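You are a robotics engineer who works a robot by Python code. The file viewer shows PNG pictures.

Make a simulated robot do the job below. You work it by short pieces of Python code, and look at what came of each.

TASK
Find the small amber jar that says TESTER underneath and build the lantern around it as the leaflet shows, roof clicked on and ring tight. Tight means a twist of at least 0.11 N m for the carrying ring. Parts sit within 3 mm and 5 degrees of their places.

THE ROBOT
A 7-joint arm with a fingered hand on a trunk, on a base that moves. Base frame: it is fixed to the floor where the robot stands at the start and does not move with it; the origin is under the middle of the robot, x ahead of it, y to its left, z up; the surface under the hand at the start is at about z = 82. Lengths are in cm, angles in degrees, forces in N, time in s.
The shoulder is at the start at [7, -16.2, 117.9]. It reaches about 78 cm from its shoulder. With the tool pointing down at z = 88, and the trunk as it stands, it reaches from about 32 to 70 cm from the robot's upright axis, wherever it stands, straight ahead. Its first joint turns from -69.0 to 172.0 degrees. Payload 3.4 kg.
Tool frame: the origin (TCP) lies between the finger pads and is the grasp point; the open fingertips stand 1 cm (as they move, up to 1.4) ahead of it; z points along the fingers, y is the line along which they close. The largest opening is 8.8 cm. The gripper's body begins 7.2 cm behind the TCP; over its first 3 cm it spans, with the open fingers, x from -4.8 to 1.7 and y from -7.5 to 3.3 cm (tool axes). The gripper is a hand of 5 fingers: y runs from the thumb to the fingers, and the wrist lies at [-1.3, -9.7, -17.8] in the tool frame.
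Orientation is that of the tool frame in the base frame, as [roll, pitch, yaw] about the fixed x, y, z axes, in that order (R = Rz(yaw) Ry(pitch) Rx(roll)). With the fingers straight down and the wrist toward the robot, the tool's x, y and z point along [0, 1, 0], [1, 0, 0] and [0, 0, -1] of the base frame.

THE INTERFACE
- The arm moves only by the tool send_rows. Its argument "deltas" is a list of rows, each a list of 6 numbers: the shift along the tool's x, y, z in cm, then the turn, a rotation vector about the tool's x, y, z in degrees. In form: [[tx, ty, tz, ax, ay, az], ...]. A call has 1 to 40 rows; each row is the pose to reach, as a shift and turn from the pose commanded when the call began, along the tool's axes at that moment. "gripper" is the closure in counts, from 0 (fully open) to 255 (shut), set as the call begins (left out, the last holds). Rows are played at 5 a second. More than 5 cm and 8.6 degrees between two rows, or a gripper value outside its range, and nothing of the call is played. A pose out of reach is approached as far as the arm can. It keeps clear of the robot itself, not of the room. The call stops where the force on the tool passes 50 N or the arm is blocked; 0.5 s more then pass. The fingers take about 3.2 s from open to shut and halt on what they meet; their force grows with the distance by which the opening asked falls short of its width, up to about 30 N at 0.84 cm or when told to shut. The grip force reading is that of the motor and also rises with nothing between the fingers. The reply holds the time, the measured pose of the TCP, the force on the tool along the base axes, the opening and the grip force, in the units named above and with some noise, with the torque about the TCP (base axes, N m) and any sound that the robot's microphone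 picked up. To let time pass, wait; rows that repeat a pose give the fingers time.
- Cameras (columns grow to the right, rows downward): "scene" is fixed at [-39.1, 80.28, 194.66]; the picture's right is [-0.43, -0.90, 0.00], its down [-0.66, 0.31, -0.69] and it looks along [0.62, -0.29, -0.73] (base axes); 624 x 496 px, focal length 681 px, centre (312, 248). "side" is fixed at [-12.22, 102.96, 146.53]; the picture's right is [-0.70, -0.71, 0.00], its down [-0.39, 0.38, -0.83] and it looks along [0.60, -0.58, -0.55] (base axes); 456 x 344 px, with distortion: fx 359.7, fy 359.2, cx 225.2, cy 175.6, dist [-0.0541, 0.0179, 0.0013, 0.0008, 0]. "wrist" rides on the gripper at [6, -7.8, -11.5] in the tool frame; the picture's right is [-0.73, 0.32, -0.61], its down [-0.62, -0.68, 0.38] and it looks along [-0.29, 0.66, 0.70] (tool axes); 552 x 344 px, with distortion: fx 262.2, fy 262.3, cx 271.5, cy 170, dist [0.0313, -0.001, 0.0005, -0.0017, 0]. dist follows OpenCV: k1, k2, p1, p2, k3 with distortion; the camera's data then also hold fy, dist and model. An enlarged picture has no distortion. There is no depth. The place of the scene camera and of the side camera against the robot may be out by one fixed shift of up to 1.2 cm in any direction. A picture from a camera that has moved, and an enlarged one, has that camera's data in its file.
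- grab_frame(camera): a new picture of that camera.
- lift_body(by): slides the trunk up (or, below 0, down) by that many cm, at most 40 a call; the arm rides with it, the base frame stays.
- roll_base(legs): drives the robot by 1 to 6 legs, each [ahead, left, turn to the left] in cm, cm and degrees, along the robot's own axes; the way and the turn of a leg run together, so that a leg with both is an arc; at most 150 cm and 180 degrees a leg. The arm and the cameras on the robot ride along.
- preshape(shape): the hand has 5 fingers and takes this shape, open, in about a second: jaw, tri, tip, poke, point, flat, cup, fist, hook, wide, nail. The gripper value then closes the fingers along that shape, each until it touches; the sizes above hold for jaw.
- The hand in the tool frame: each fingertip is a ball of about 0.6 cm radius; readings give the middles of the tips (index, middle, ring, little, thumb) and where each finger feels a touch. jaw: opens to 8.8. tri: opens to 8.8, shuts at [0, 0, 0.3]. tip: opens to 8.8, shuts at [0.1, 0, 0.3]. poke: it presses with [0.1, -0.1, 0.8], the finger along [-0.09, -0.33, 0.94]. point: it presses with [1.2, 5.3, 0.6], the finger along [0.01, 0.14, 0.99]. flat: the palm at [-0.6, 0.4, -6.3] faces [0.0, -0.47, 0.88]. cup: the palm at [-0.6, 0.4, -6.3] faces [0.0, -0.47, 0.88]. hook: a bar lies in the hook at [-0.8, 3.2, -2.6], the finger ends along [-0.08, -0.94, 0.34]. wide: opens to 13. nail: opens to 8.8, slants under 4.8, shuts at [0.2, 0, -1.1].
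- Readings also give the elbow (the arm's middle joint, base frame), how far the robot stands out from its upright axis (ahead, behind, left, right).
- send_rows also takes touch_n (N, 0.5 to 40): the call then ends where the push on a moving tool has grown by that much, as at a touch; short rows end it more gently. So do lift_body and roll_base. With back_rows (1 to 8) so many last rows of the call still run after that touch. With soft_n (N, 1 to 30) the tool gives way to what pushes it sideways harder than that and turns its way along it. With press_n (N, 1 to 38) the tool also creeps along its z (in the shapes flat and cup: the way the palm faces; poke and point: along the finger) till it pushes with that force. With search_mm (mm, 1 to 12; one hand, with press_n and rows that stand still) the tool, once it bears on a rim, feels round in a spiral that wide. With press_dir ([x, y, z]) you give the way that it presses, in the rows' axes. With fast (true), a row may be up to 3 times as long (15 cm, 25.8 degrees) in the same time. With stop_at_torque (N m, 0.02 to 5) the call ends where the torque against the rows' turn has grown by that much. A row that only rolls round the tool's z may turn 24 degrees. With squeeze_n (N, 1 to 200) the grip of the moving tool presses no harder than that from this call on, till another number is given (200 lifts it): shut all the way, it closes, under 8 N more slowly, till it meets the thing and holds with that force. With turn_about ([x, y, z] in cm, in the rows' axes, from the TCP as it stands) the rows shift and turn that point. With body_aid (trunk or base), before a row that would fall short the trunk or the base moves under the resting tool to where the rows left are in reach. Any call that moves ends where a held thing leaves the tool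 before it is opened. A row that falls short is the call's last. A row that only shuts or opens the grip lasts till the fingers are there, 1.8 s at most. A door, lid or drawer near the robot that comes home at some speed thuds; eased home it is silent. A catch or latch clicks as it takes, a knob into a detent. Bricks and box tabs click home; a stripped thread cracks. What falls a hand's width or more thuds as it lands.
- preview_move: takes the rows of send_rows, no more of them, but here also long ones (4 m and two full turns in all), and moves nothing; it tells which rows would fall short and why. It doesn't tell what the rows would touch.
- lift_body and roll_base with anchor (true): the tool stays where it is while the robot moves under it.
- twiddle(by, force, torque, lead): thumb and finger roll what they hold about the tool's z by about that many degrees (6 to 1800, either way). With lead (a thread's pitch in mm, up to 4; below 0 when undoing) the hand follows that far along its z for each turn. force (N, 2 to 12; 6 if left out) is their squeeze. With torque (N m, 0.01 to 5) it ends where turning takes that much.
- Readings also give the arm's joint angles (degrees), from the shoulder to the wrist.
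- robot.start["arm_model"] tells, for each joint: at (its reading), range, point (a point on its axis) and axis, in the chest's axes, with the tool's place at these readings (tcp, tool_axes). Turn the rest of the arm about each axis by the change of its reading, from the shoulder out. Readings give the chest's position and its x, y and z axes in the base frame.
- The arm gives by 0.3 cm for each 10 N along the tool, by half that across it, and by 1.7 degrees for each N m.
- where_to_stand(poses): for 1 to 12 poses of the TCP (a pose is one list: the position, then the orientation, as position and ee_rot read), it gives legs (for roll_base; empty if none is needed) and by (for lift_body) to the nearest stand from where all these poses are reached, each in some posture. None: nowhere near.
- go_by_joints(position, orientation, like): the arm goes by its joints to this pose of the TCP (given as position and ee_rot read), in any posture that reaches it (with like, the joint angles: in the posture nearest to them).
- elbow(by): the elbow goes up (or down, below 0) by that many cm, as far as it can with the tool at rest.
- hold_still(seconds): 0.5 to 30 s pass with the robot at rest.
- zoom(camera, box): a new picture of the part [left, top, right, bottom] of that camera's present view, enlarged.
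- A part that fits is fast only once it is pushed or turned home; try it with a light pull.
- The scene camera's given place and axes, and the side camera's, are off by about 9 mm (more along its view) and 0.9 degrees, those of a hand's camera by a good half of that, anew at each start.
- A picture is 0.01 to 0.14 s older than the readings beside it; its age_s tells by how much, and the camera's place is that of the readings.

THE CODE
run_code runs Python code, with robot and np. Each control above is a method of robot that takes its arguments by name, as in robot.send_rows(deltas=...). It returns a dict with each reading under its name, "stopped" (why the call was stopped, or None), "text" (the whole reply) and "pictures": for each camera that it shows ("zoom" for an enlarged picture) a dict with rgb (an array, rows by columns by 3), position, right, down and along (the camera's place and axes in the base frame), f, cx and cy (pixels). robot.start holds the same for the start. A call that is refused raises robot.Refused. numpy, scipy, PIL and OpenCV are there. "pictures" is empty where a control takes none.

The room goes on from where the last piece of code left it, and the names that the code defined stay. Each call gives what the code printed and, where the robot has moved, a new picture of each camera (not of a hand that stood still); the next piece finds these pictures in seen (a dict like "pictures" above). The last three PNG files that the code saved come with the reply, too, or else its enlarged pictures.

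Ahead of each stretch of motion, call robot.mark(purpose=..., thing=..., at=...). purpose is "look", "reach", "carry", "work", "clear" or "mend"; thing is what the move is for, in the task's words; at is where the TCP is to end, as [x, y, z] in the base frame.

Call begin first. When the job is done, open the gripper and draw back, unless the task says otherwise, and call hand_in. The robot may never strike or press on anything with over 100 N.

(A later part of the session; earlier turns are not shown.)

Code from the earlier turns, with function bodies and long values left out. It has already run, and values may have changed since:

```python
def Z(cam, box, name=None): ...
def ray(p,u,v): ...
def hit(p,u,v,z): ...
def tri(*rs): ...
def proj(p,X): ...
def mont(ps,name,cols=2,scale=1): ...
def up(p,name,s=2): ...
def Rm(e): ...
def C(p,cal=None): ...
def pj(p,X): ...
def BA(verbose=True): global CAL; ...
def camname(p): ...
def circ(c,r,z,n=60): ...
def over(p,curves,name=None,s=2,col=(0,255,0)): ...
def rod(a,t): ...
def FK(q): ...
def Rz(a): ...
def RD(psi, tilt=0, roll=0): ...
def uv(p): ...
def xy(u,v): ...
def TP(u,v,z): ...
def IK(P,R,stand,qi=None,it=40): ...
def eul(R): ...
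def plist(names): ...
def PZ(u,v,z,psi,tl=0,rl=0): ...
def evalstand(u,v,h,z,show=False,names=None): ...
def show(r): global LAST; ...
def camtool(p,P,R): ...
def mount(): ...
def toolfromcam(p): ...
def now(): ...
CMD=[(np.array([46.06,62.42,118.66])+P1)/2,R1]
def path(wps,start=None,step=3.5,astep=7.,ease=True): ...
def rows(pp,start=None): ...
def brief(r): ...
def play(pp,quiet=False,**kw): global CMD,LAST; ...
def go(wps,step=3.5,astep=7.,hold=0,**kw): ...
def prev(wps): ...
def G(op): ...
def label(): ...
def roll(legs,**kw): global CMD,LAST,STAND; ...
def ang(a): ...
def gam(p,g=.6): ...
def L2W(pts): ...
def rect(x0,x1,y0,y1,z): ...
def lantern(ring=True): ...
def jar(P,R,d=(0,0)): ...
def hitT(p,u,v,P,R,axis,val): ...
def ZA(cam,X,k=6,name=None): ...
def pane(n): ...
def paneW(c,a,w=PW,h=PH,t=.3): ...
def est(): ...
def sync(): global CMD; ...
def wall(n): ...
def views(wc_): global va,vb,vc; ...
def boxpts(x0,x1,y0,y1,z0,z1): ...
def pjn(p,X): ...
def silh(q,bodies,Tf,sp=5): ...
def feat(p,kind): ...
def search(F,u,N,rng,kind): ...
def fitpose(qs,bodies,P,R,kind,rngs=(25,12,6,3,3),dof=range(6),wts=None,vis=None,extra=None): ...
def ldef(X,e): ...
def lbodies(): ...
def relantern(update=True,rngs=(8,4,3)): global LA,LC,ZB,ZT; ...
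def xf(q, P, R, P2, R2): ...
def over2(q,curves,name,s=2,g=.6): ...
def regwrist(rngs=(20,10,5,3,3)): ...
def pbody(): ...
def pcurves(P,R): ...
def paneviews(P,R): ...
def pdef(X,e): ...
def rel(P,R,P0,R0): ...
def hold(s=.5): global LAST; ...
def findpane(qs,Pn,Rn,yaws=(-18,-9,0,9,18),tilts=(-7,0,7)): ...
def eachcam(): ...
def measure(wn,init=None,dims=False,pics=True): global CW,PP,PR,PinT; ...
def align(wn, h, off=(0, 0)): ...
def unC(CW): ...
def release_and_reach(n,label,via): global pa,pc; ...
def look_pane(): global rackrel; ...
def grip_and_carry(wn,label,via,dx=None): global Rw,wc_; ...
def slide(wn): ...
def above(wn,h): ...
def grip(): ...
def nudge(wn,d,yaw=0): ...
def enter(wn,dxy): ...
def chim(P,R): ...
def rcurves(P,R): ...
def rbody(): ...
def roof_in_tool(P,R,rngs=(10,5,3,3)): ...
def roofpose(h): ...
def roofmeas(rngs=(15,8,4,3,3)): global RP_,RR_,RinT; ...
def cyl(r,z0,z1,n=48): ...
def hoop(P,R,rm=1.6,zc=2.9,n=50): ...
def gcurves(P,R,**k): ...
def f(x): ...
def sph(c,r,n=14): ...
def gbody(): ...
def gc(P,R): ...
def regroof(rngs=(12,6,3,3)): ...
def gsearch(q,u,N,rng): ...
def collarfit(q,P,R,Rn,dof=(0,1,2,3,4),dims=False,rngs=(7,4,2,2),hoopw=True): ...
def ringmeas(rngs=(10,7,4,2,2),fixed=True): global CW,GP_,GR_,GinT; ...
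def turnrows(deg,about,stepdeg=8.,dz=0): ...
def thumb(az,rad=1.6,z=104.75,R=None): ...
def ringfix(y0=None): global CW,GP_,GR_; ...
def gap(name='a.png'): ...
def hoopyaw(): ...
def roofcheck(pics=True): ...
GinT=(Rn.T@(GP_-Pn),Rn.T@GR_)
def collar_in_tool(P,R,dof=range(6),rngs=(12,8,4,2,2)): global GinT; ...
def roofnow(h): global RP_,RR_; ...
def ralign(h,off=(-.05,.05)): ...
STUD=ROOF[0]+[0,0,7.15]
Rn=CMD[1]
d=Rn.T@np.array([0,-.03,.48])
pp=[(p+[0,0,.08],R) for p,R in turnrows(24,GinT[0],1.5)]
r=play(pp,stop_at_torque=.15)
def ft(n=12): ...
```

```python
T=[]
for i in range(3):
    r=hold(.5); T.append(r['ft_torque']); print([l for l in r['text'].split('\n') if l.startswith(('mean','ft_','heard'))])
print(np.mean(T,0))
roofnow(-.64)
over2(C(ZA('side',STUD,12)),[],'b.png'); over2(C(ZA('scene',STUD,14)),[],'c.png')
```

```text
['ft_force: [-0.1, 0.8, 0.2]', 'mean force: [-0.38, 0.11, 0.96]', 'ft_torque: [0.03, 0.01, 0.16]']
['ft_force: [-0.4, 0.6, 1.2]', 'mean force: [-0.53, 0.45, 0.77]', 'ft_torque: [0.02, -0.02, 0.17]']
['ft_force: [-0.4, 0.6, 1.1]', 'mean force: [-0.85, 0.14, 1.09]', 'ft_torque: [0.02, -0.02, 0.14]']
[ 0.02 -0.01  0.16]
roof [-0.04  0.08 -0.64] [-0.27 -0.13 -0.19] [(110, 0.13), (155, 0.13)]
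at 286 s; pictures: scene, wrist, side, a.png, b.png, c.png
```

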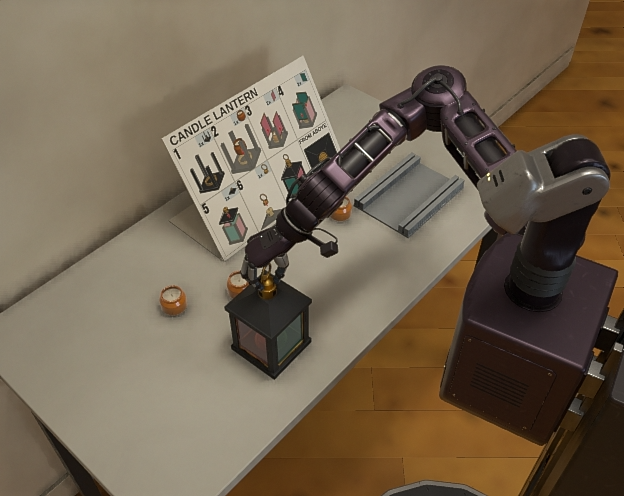

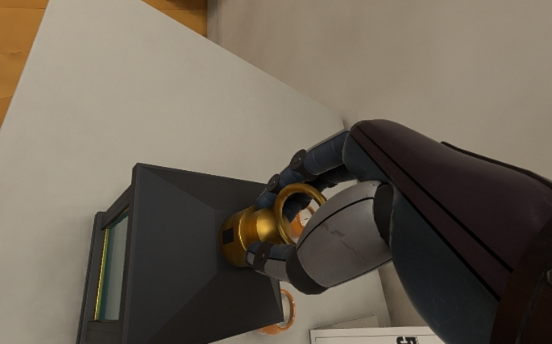

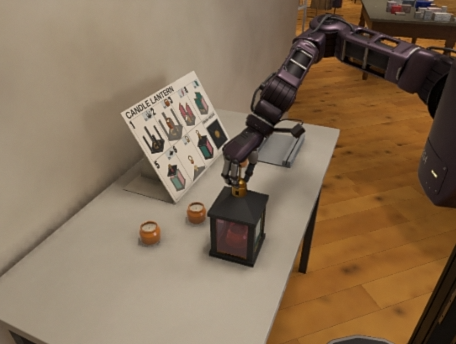

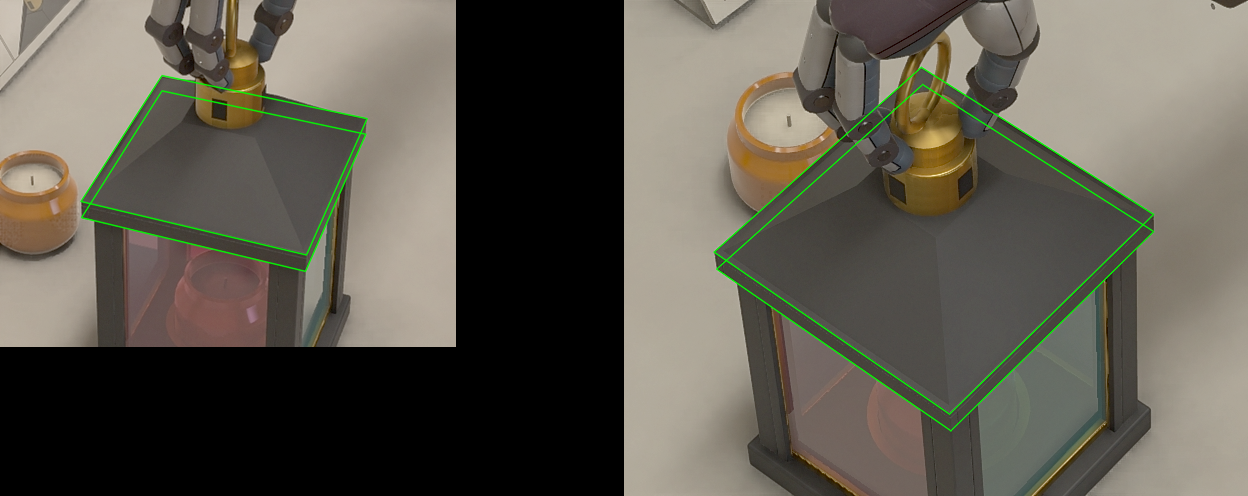

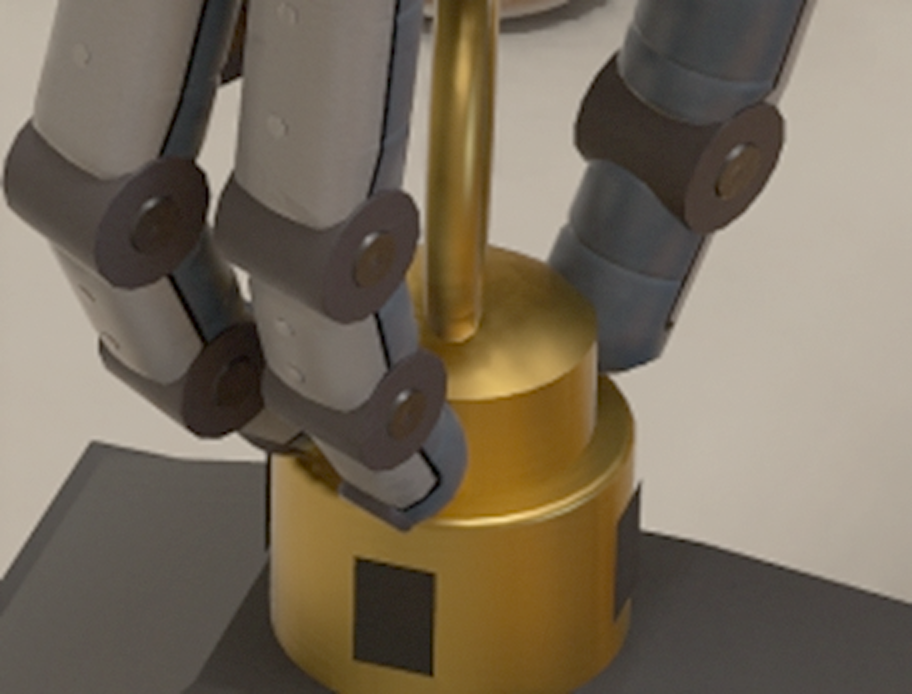

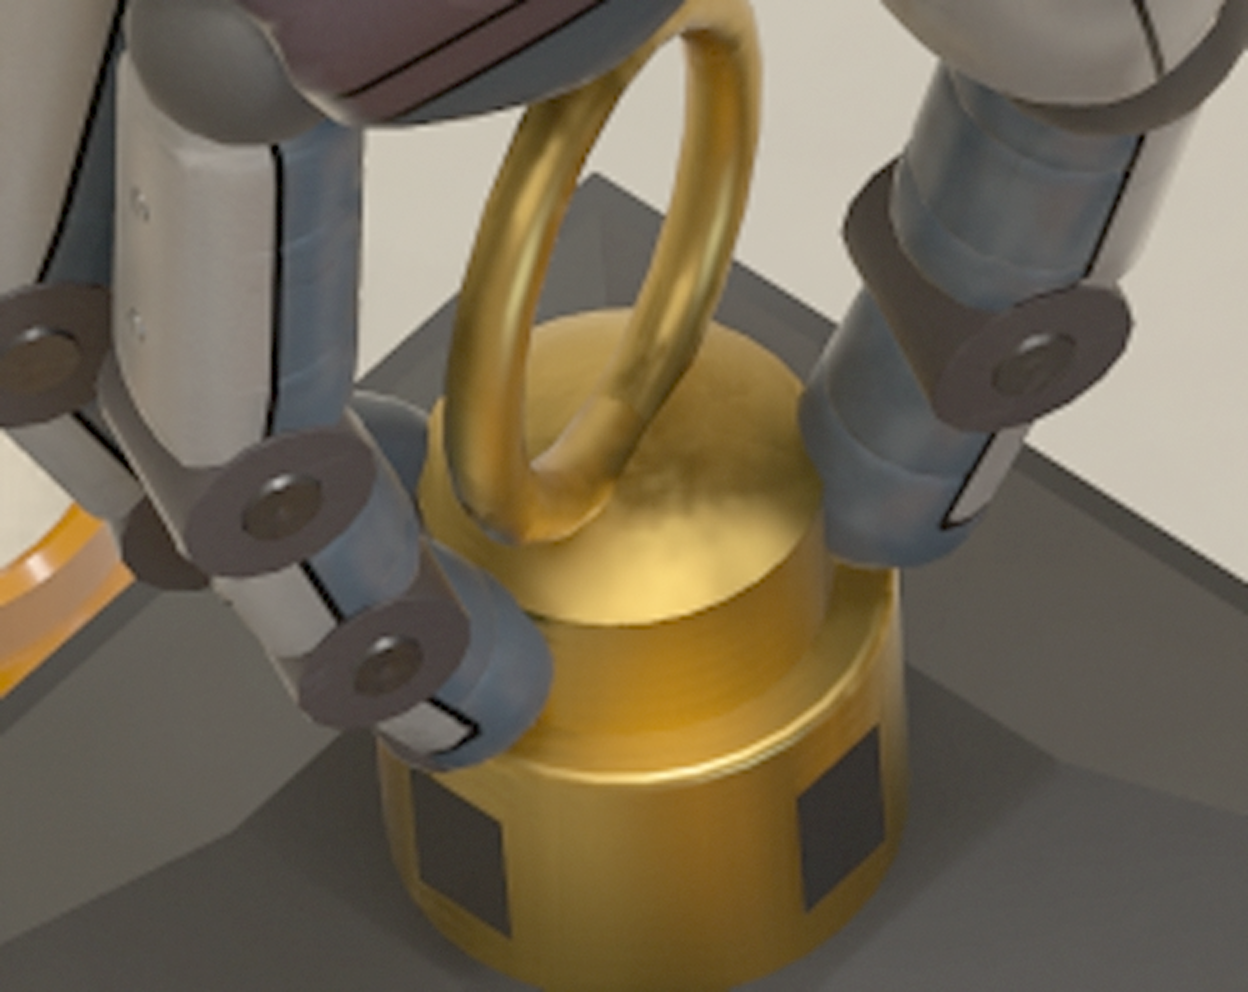

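```python
Pc,Rc=collar_in_tool(STUD+[0,0,-.78],Rz(-47),dof=(0,1,2,5))
robot.mark(purpose='work',thing='roof',at=[float(x) for x in CMD[0]+[0,0,.27]])
P,R=CMD
r=play([(P+[-.01,0,.14],R)]+[(P+[-.02,0,.28],R)]*4)
roofnow(-.64)
```

```text
collar in tool [-0.07 -0.26  0.93] vs stud [-0.03 -0.2  -0.72] yaw -47.7 axis [0. 0.] (np.int64(79), np.float64(0.30040564899292593))
t: 287.4
position: [34.66, 53.16, 102.27]
ee_rot: [178.6, 2.9, 172.0]
ft_force: [-1.2, 1.1, -3.8]
mean force: [-1.33, 0.21, -3.08]
ft_torque: [0.03, 0.04, 0.19]
opening: 1.55
finger_force: 14.4
fingertips: [[0.8, 1.31, 0.33], [-0.85, 1.45, 0.32], [-2.22, -0.39, -5.51], [-3.13, -0.38, -5.93], [0.08, -1.84, 0.28]]
touch: [[0.58, 0.86, 0.25], [-0.65, 0.99, 0.26], -, -, [0.02, -1.35, 0.23]]
joint angles: [103.5, 42.4, -114.8, 117.7, 63.6, -40.6, 41.3]
elbow: [38.35, 18.84, 127.89]
joints allow a turn about the tool's z of: [150.0, -10.0]
chest position: [-7.01, 29.45, 123.43]
cam-pose [ 34.64  53.15 102.05] err [-0.1   0.09 -0.39] [ 0.01 -0.24  0.2 ] stopped: None
roof [-0.04  0.08 -0.64] [-0.28 -0.13 -0.18] [(109, 0.12), (156, 0.13)]
at 287 s; pictures: scene, wrist, side, a.png
```

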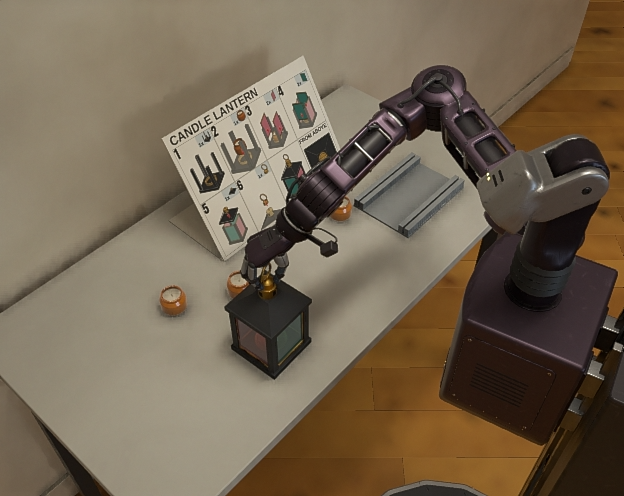

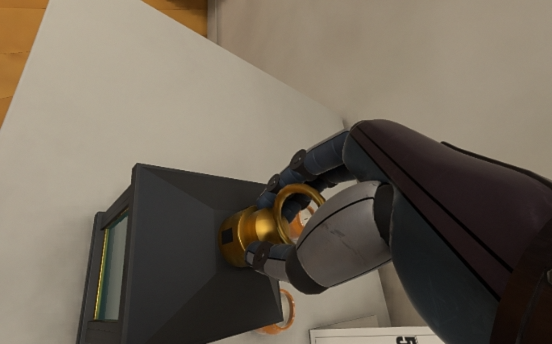

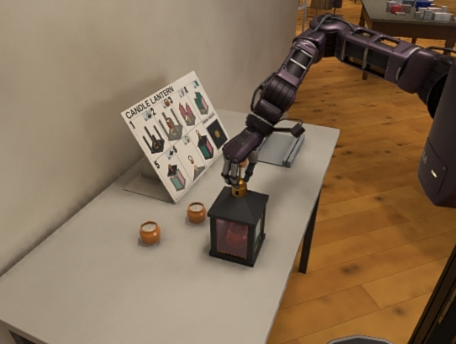

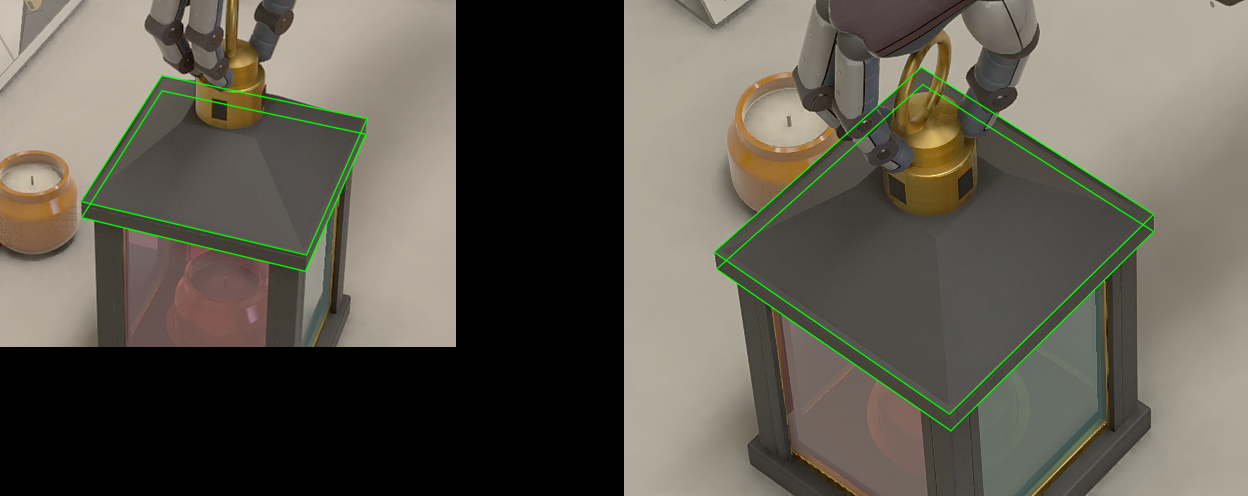

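```python
P,R=CMD
robot.mark(purpose='clear',thing='carrying ring',at=[float(x) for x in P+[0,0,8]])
P=P+[-.03,0,-.24]
r=play([(P,R)],squeeze_n=6)
if 'heard' not in r['text']:
    r=play([(P,R)]*2,gripper=G(5.6))
roofnow(-.64)
Pc,Rc=collar_in_tool(STUD+[0,0,-.78],Rz(-47),dof=(0,1,2,5))
```

```text
t: 288.1
position: [34.66, 53.18, 102.24]
ee_rot: [178.5, 2.9, 171.9]
ft_force: [-1.2, 0.5, 0.0]
ft_torque: [0.02, 0.01, 0.12]
opening: 1.65
finger_force: 7.2
fingertips: [[0.63, 1.13, 0.42], [-0.72, 1.42, 0.38], [-2.22, -0.39, -5.51], [-3.13, -0.38, -5.93], [0.01, -1.69, 0.25]]
touch: [[0.5, 0.89, 0.33], [-0.47, 1.12, 0.27], -, -, [0.11, -1.38, 0.2]]
joint angles: [103.3, 42.4, -114.8, 117.6, 63.4, -40.6, 41.5]
elbow: [38.35, 18.84, 127.89]
joints allow a turn about the tool's z of: [150.0, -10.0]
chest position: [-7.05, 29.43, 123.44]
cam-pose [ 34.65  53.17 102.02] err [-0.06  0.11 -0.18] [ 0.08 -0.29  0.13] stopped: None
t: 290.4
position: [34.66, 53.09, 101.98]
ee_rot: [178.8, 2.9, 171.7]
ft_force: [0.1, 0.1, -1.0]
mean force: [-0.21, -0.04, 0.2]
ft_torque: [-0.01, -0.03, -0.04]
opening: 5.96
finger_force: 0.0
fingertips: [[0.8, 3.43, 0.38], [-0.67, 3.5, 0.33], [-2.07, -0.52, -4.62], [-3.11, -0.67, -5.21], [-0.03, -3.61, 0.28]]
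joint angles: [103.1, 42.5, -114.8, 117.7, 62.9, -40.7, 41.9]
elbow: [38.45, 18.63, 127.69]
joints allow a turn about the tool's z of: [150.0, -10.0]
chest position: [-7.02, 29.43, 123.43]
cam-pose [ 34.72  53.03 101.98] err [ 0.01 -0.03 -0.22] [-0.01 -0.25 -0.06] stopped: None
roof [-0.04  0.08 -0.63] [-0.28 -0.14 -0.18] [(103, 0.12), (166, 0.13)]
collar in tool [-0.01 -0.22  0.8 ] vs stud [-0.   -0.18 -0.68] yaw -48.6 axis [0. 0.] (np.int64(80), np.float64(0.31228416000307124))
at 290 s; pictures: scene, wrist, side, a.png
```

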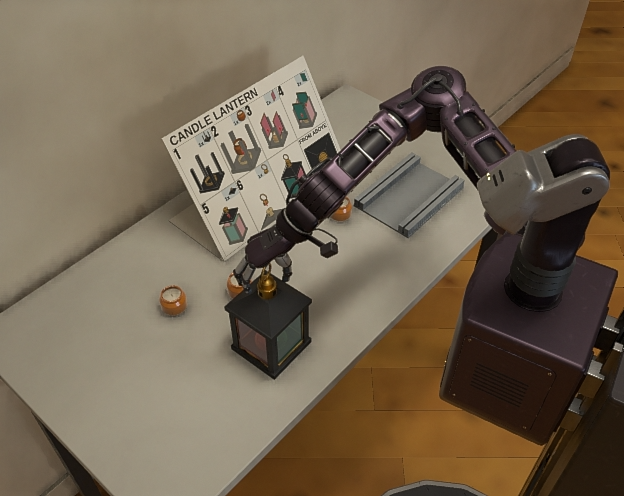

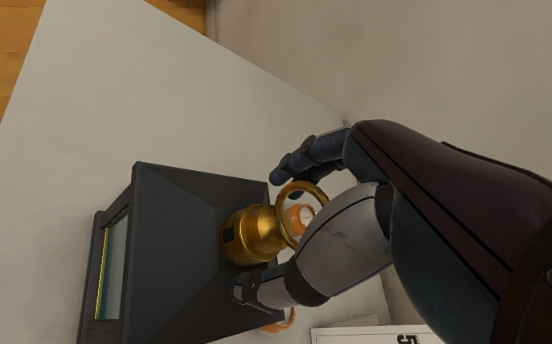

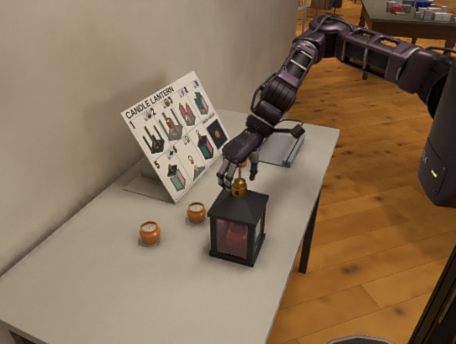

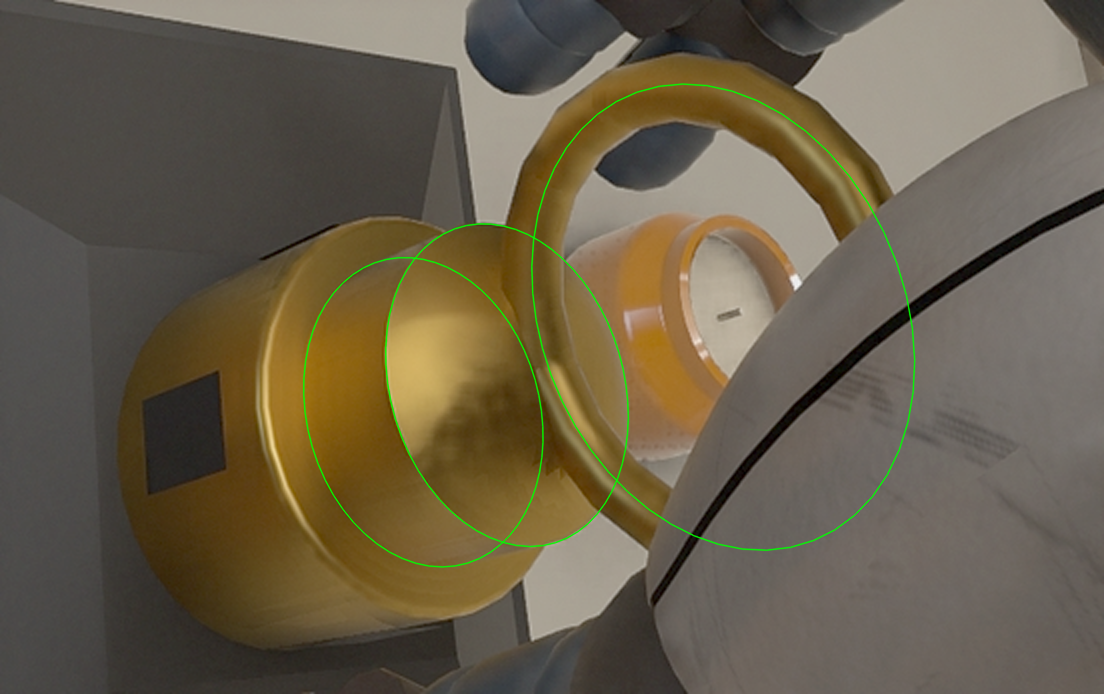

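```python
P,R=CMD
back=-np.array([np.cos(np.radians(45)),np.sin(np.radians(45)),0])
pp=[(P+[0,0,z]+back*b,R) for z,b in [(1,0),(2.6,0),(4.6,0),(6.8,0.1),(9,.8),(11,2.2),(12.6,4.2),(13.8,6.4),(14.6,8.2),(15,9.2)]]
pv=robot.preview_move(deltas=rows(pp))['text']; print(pv)
if pv.startswith('every row is in reach'):
    robot.mark(purpose='clear',thing='lantern',at=[float(x) for x in pp[-1][0]])
    r=play(pp,gripper=0)
    roofcheck()
```

```text
every row is in reach
fingertips at the last pose, as now bent (base frame): [[27.9, 50.1, 116.5], [29.4, 49.9, 116.6], [29.9, 45.7, 121.5], [30.9, 45.4, 122.2], [27.7, 43.1, 116.4]]
t: 293.0
position: [28.2, 46.59, 116.77]
ee_rot: [178.6, 3.0, 171.6]
ft_force: [0.2, -0.6, -0.1]
ft_torque: [0.01, 0.0, 0.02]
opening: 8.18
finger_force: 0.0
fingertips: [[0.87, 5.04, 0.2], [-0.67, 5.0, 0.28], [-2.07, -0.52, -4.62], [-3.11, -0.67, -5.21], [0.05, -4.95, 0.11]]
joint angles: [127.5, 52.1, -106.4, 134.8, 89.6, -54.6, 40.0]
elbow: [34.71, 11.61, 135.79]
joints allow a turn about the tool's z of: [150.0, -100.0]
chest position: [-7.14, 29.39, 123.27]
cam-pose [ 28.29  46.48 116.76] err [ 0.09 -0.07 -0.44] [-0.04 -0.29 -0.21] stopped: None
roof [-0.04  0.07 -0.65] [-0.28 -0.17 -0.17] [(110, 0.12), (179, 0.14)] (seated was [-0.04 0.08 -0.64] [-0.3 -0.18 -0.46])
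base [-0.01  0.02  0.05] [ 0.    0.   -0.14] [(90, 0.06), (131, 0.07)]
at 293 s; pictures: scene, wrist, side, a.png, b.png
```

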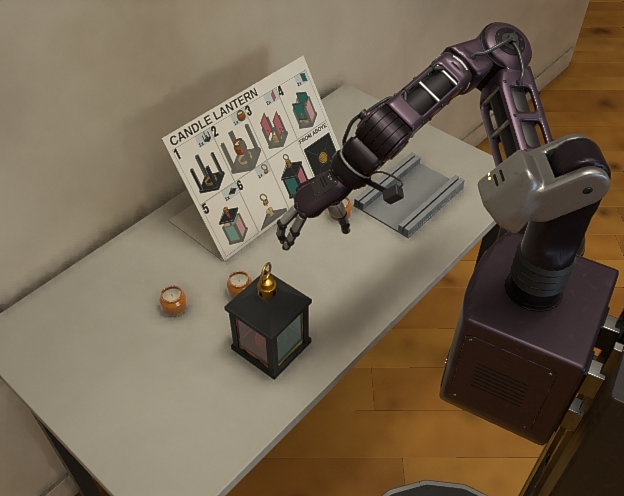

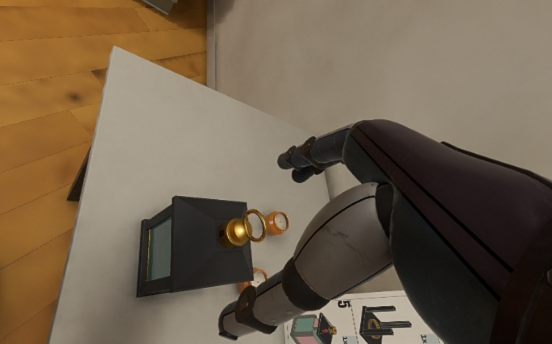

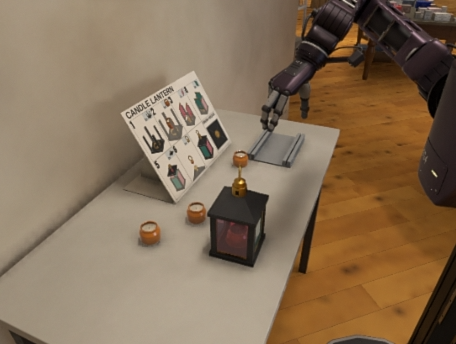

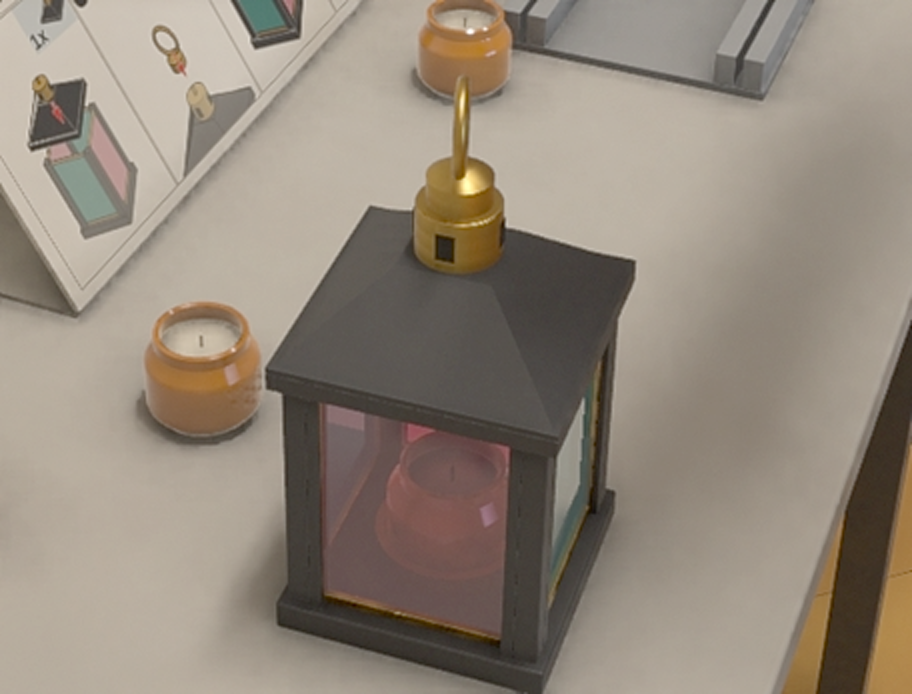

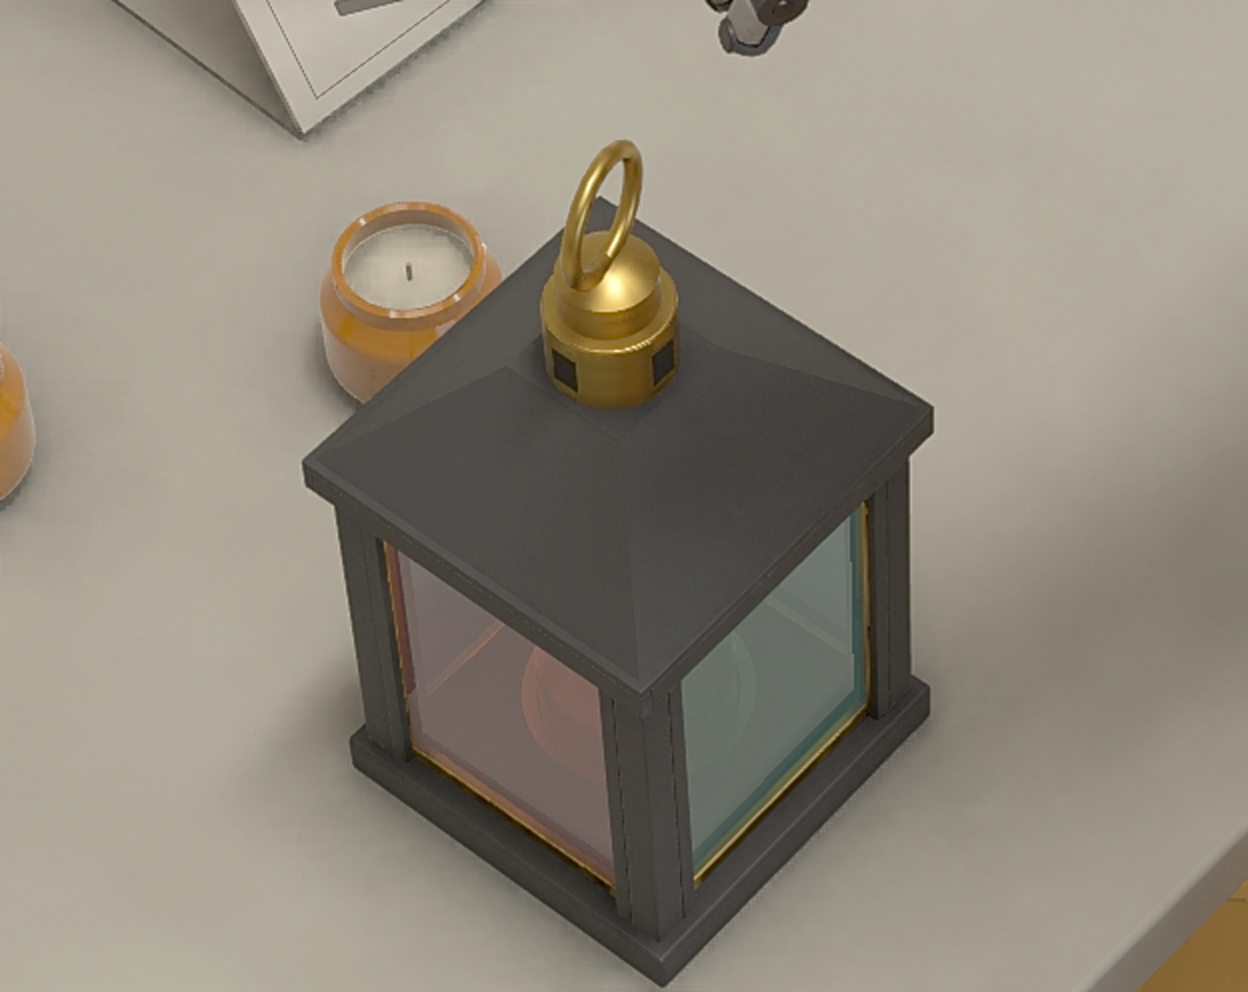

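```python
from PIL import Image
z=robot.zoom(camera='scene',box=[150,50,420,265])['pictures']['zoom']['rgb']
Image.fromarray(z).resize((z.shape[1]*2,z.shape[0]*2),Image.LANCZOS).save('a.png')
s0=robot.start['pictures']['scene']['rgb']; s1=robot.grab_frame(camera='scene')['pictures']['scene']['rgb']
Image.fromarray(np.hstack([s0,s1])).save('b.png')
s0=robot.start['pictures']['side']['rgb']; s1=robot.grab_frame(camera='side')['pictures']['side']['rgb']
im=np.hstack([s0,s1]); Image.fromarray(im).resize((im.shape[1]*3//2,im.shape[0]*3//2),Image.LANCZOS).save('c.png')
```

```text
at 293 s; pictures: a.png, b.png, c.png
```

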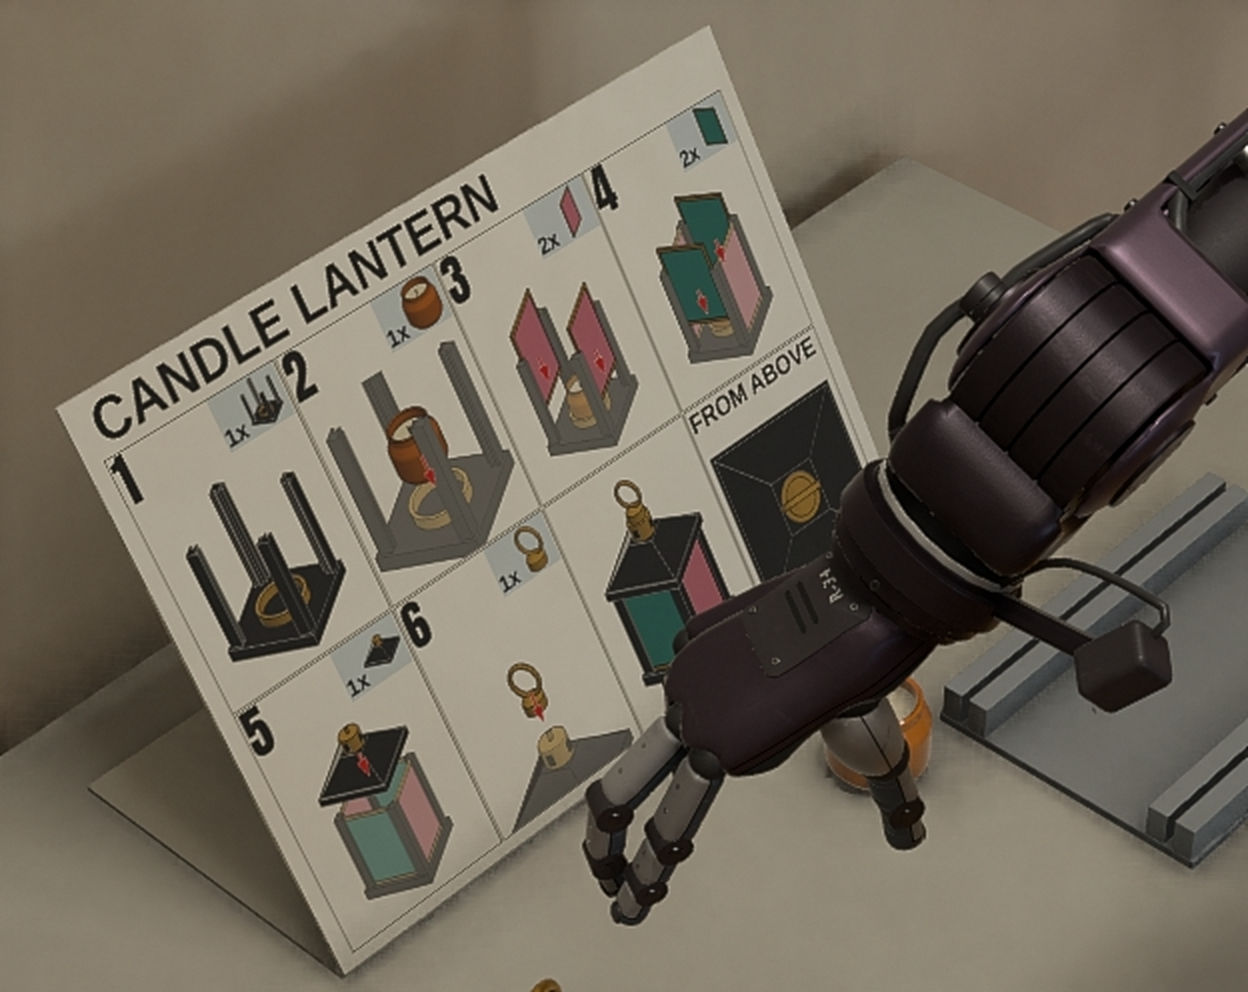

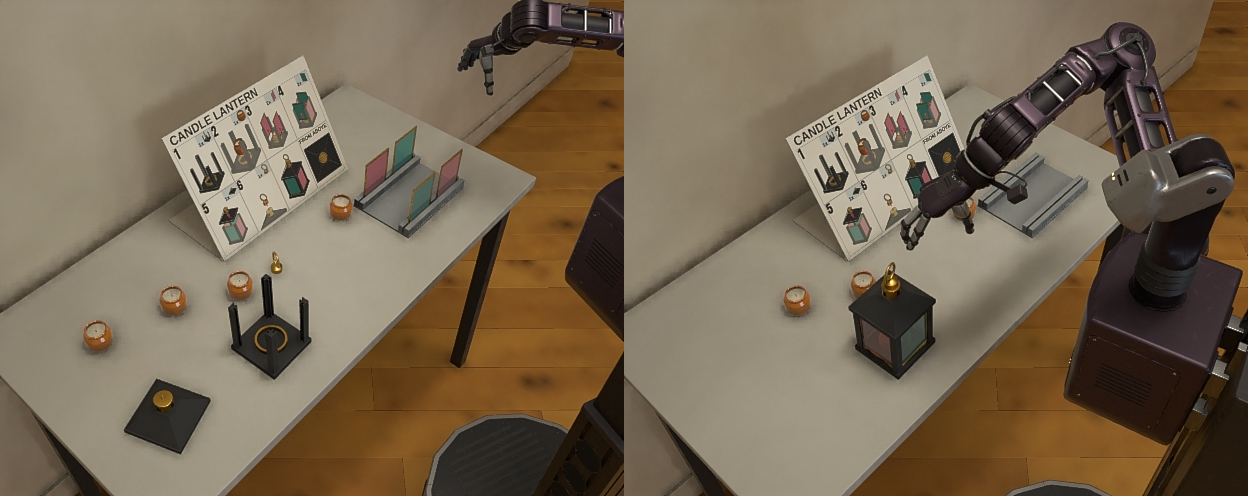

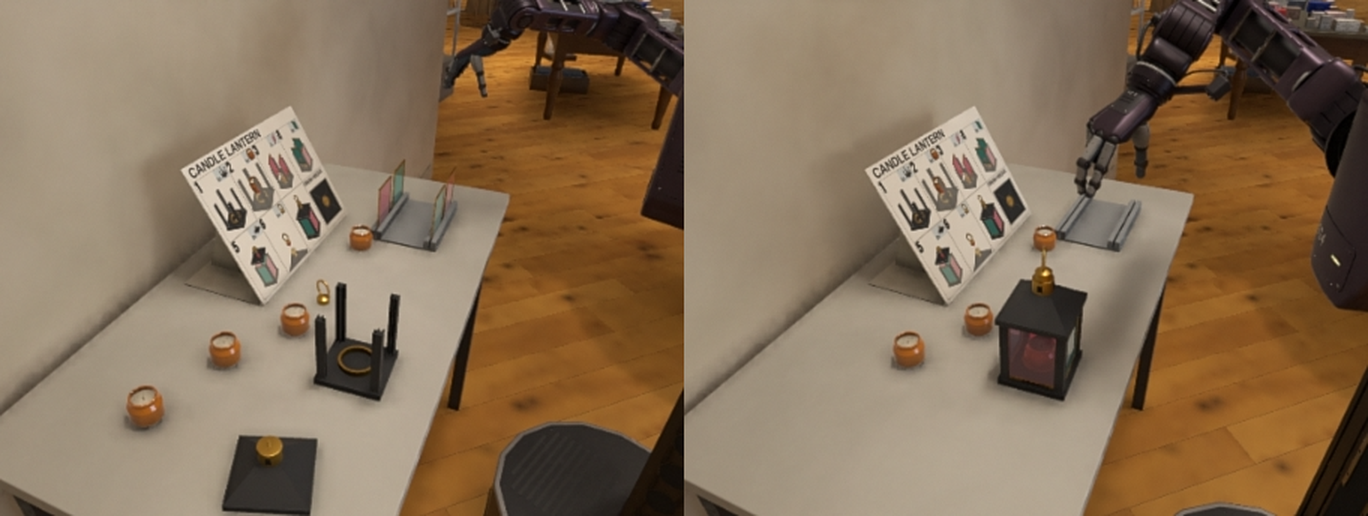

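Request:
hand_in()

```text
Handed in.
```

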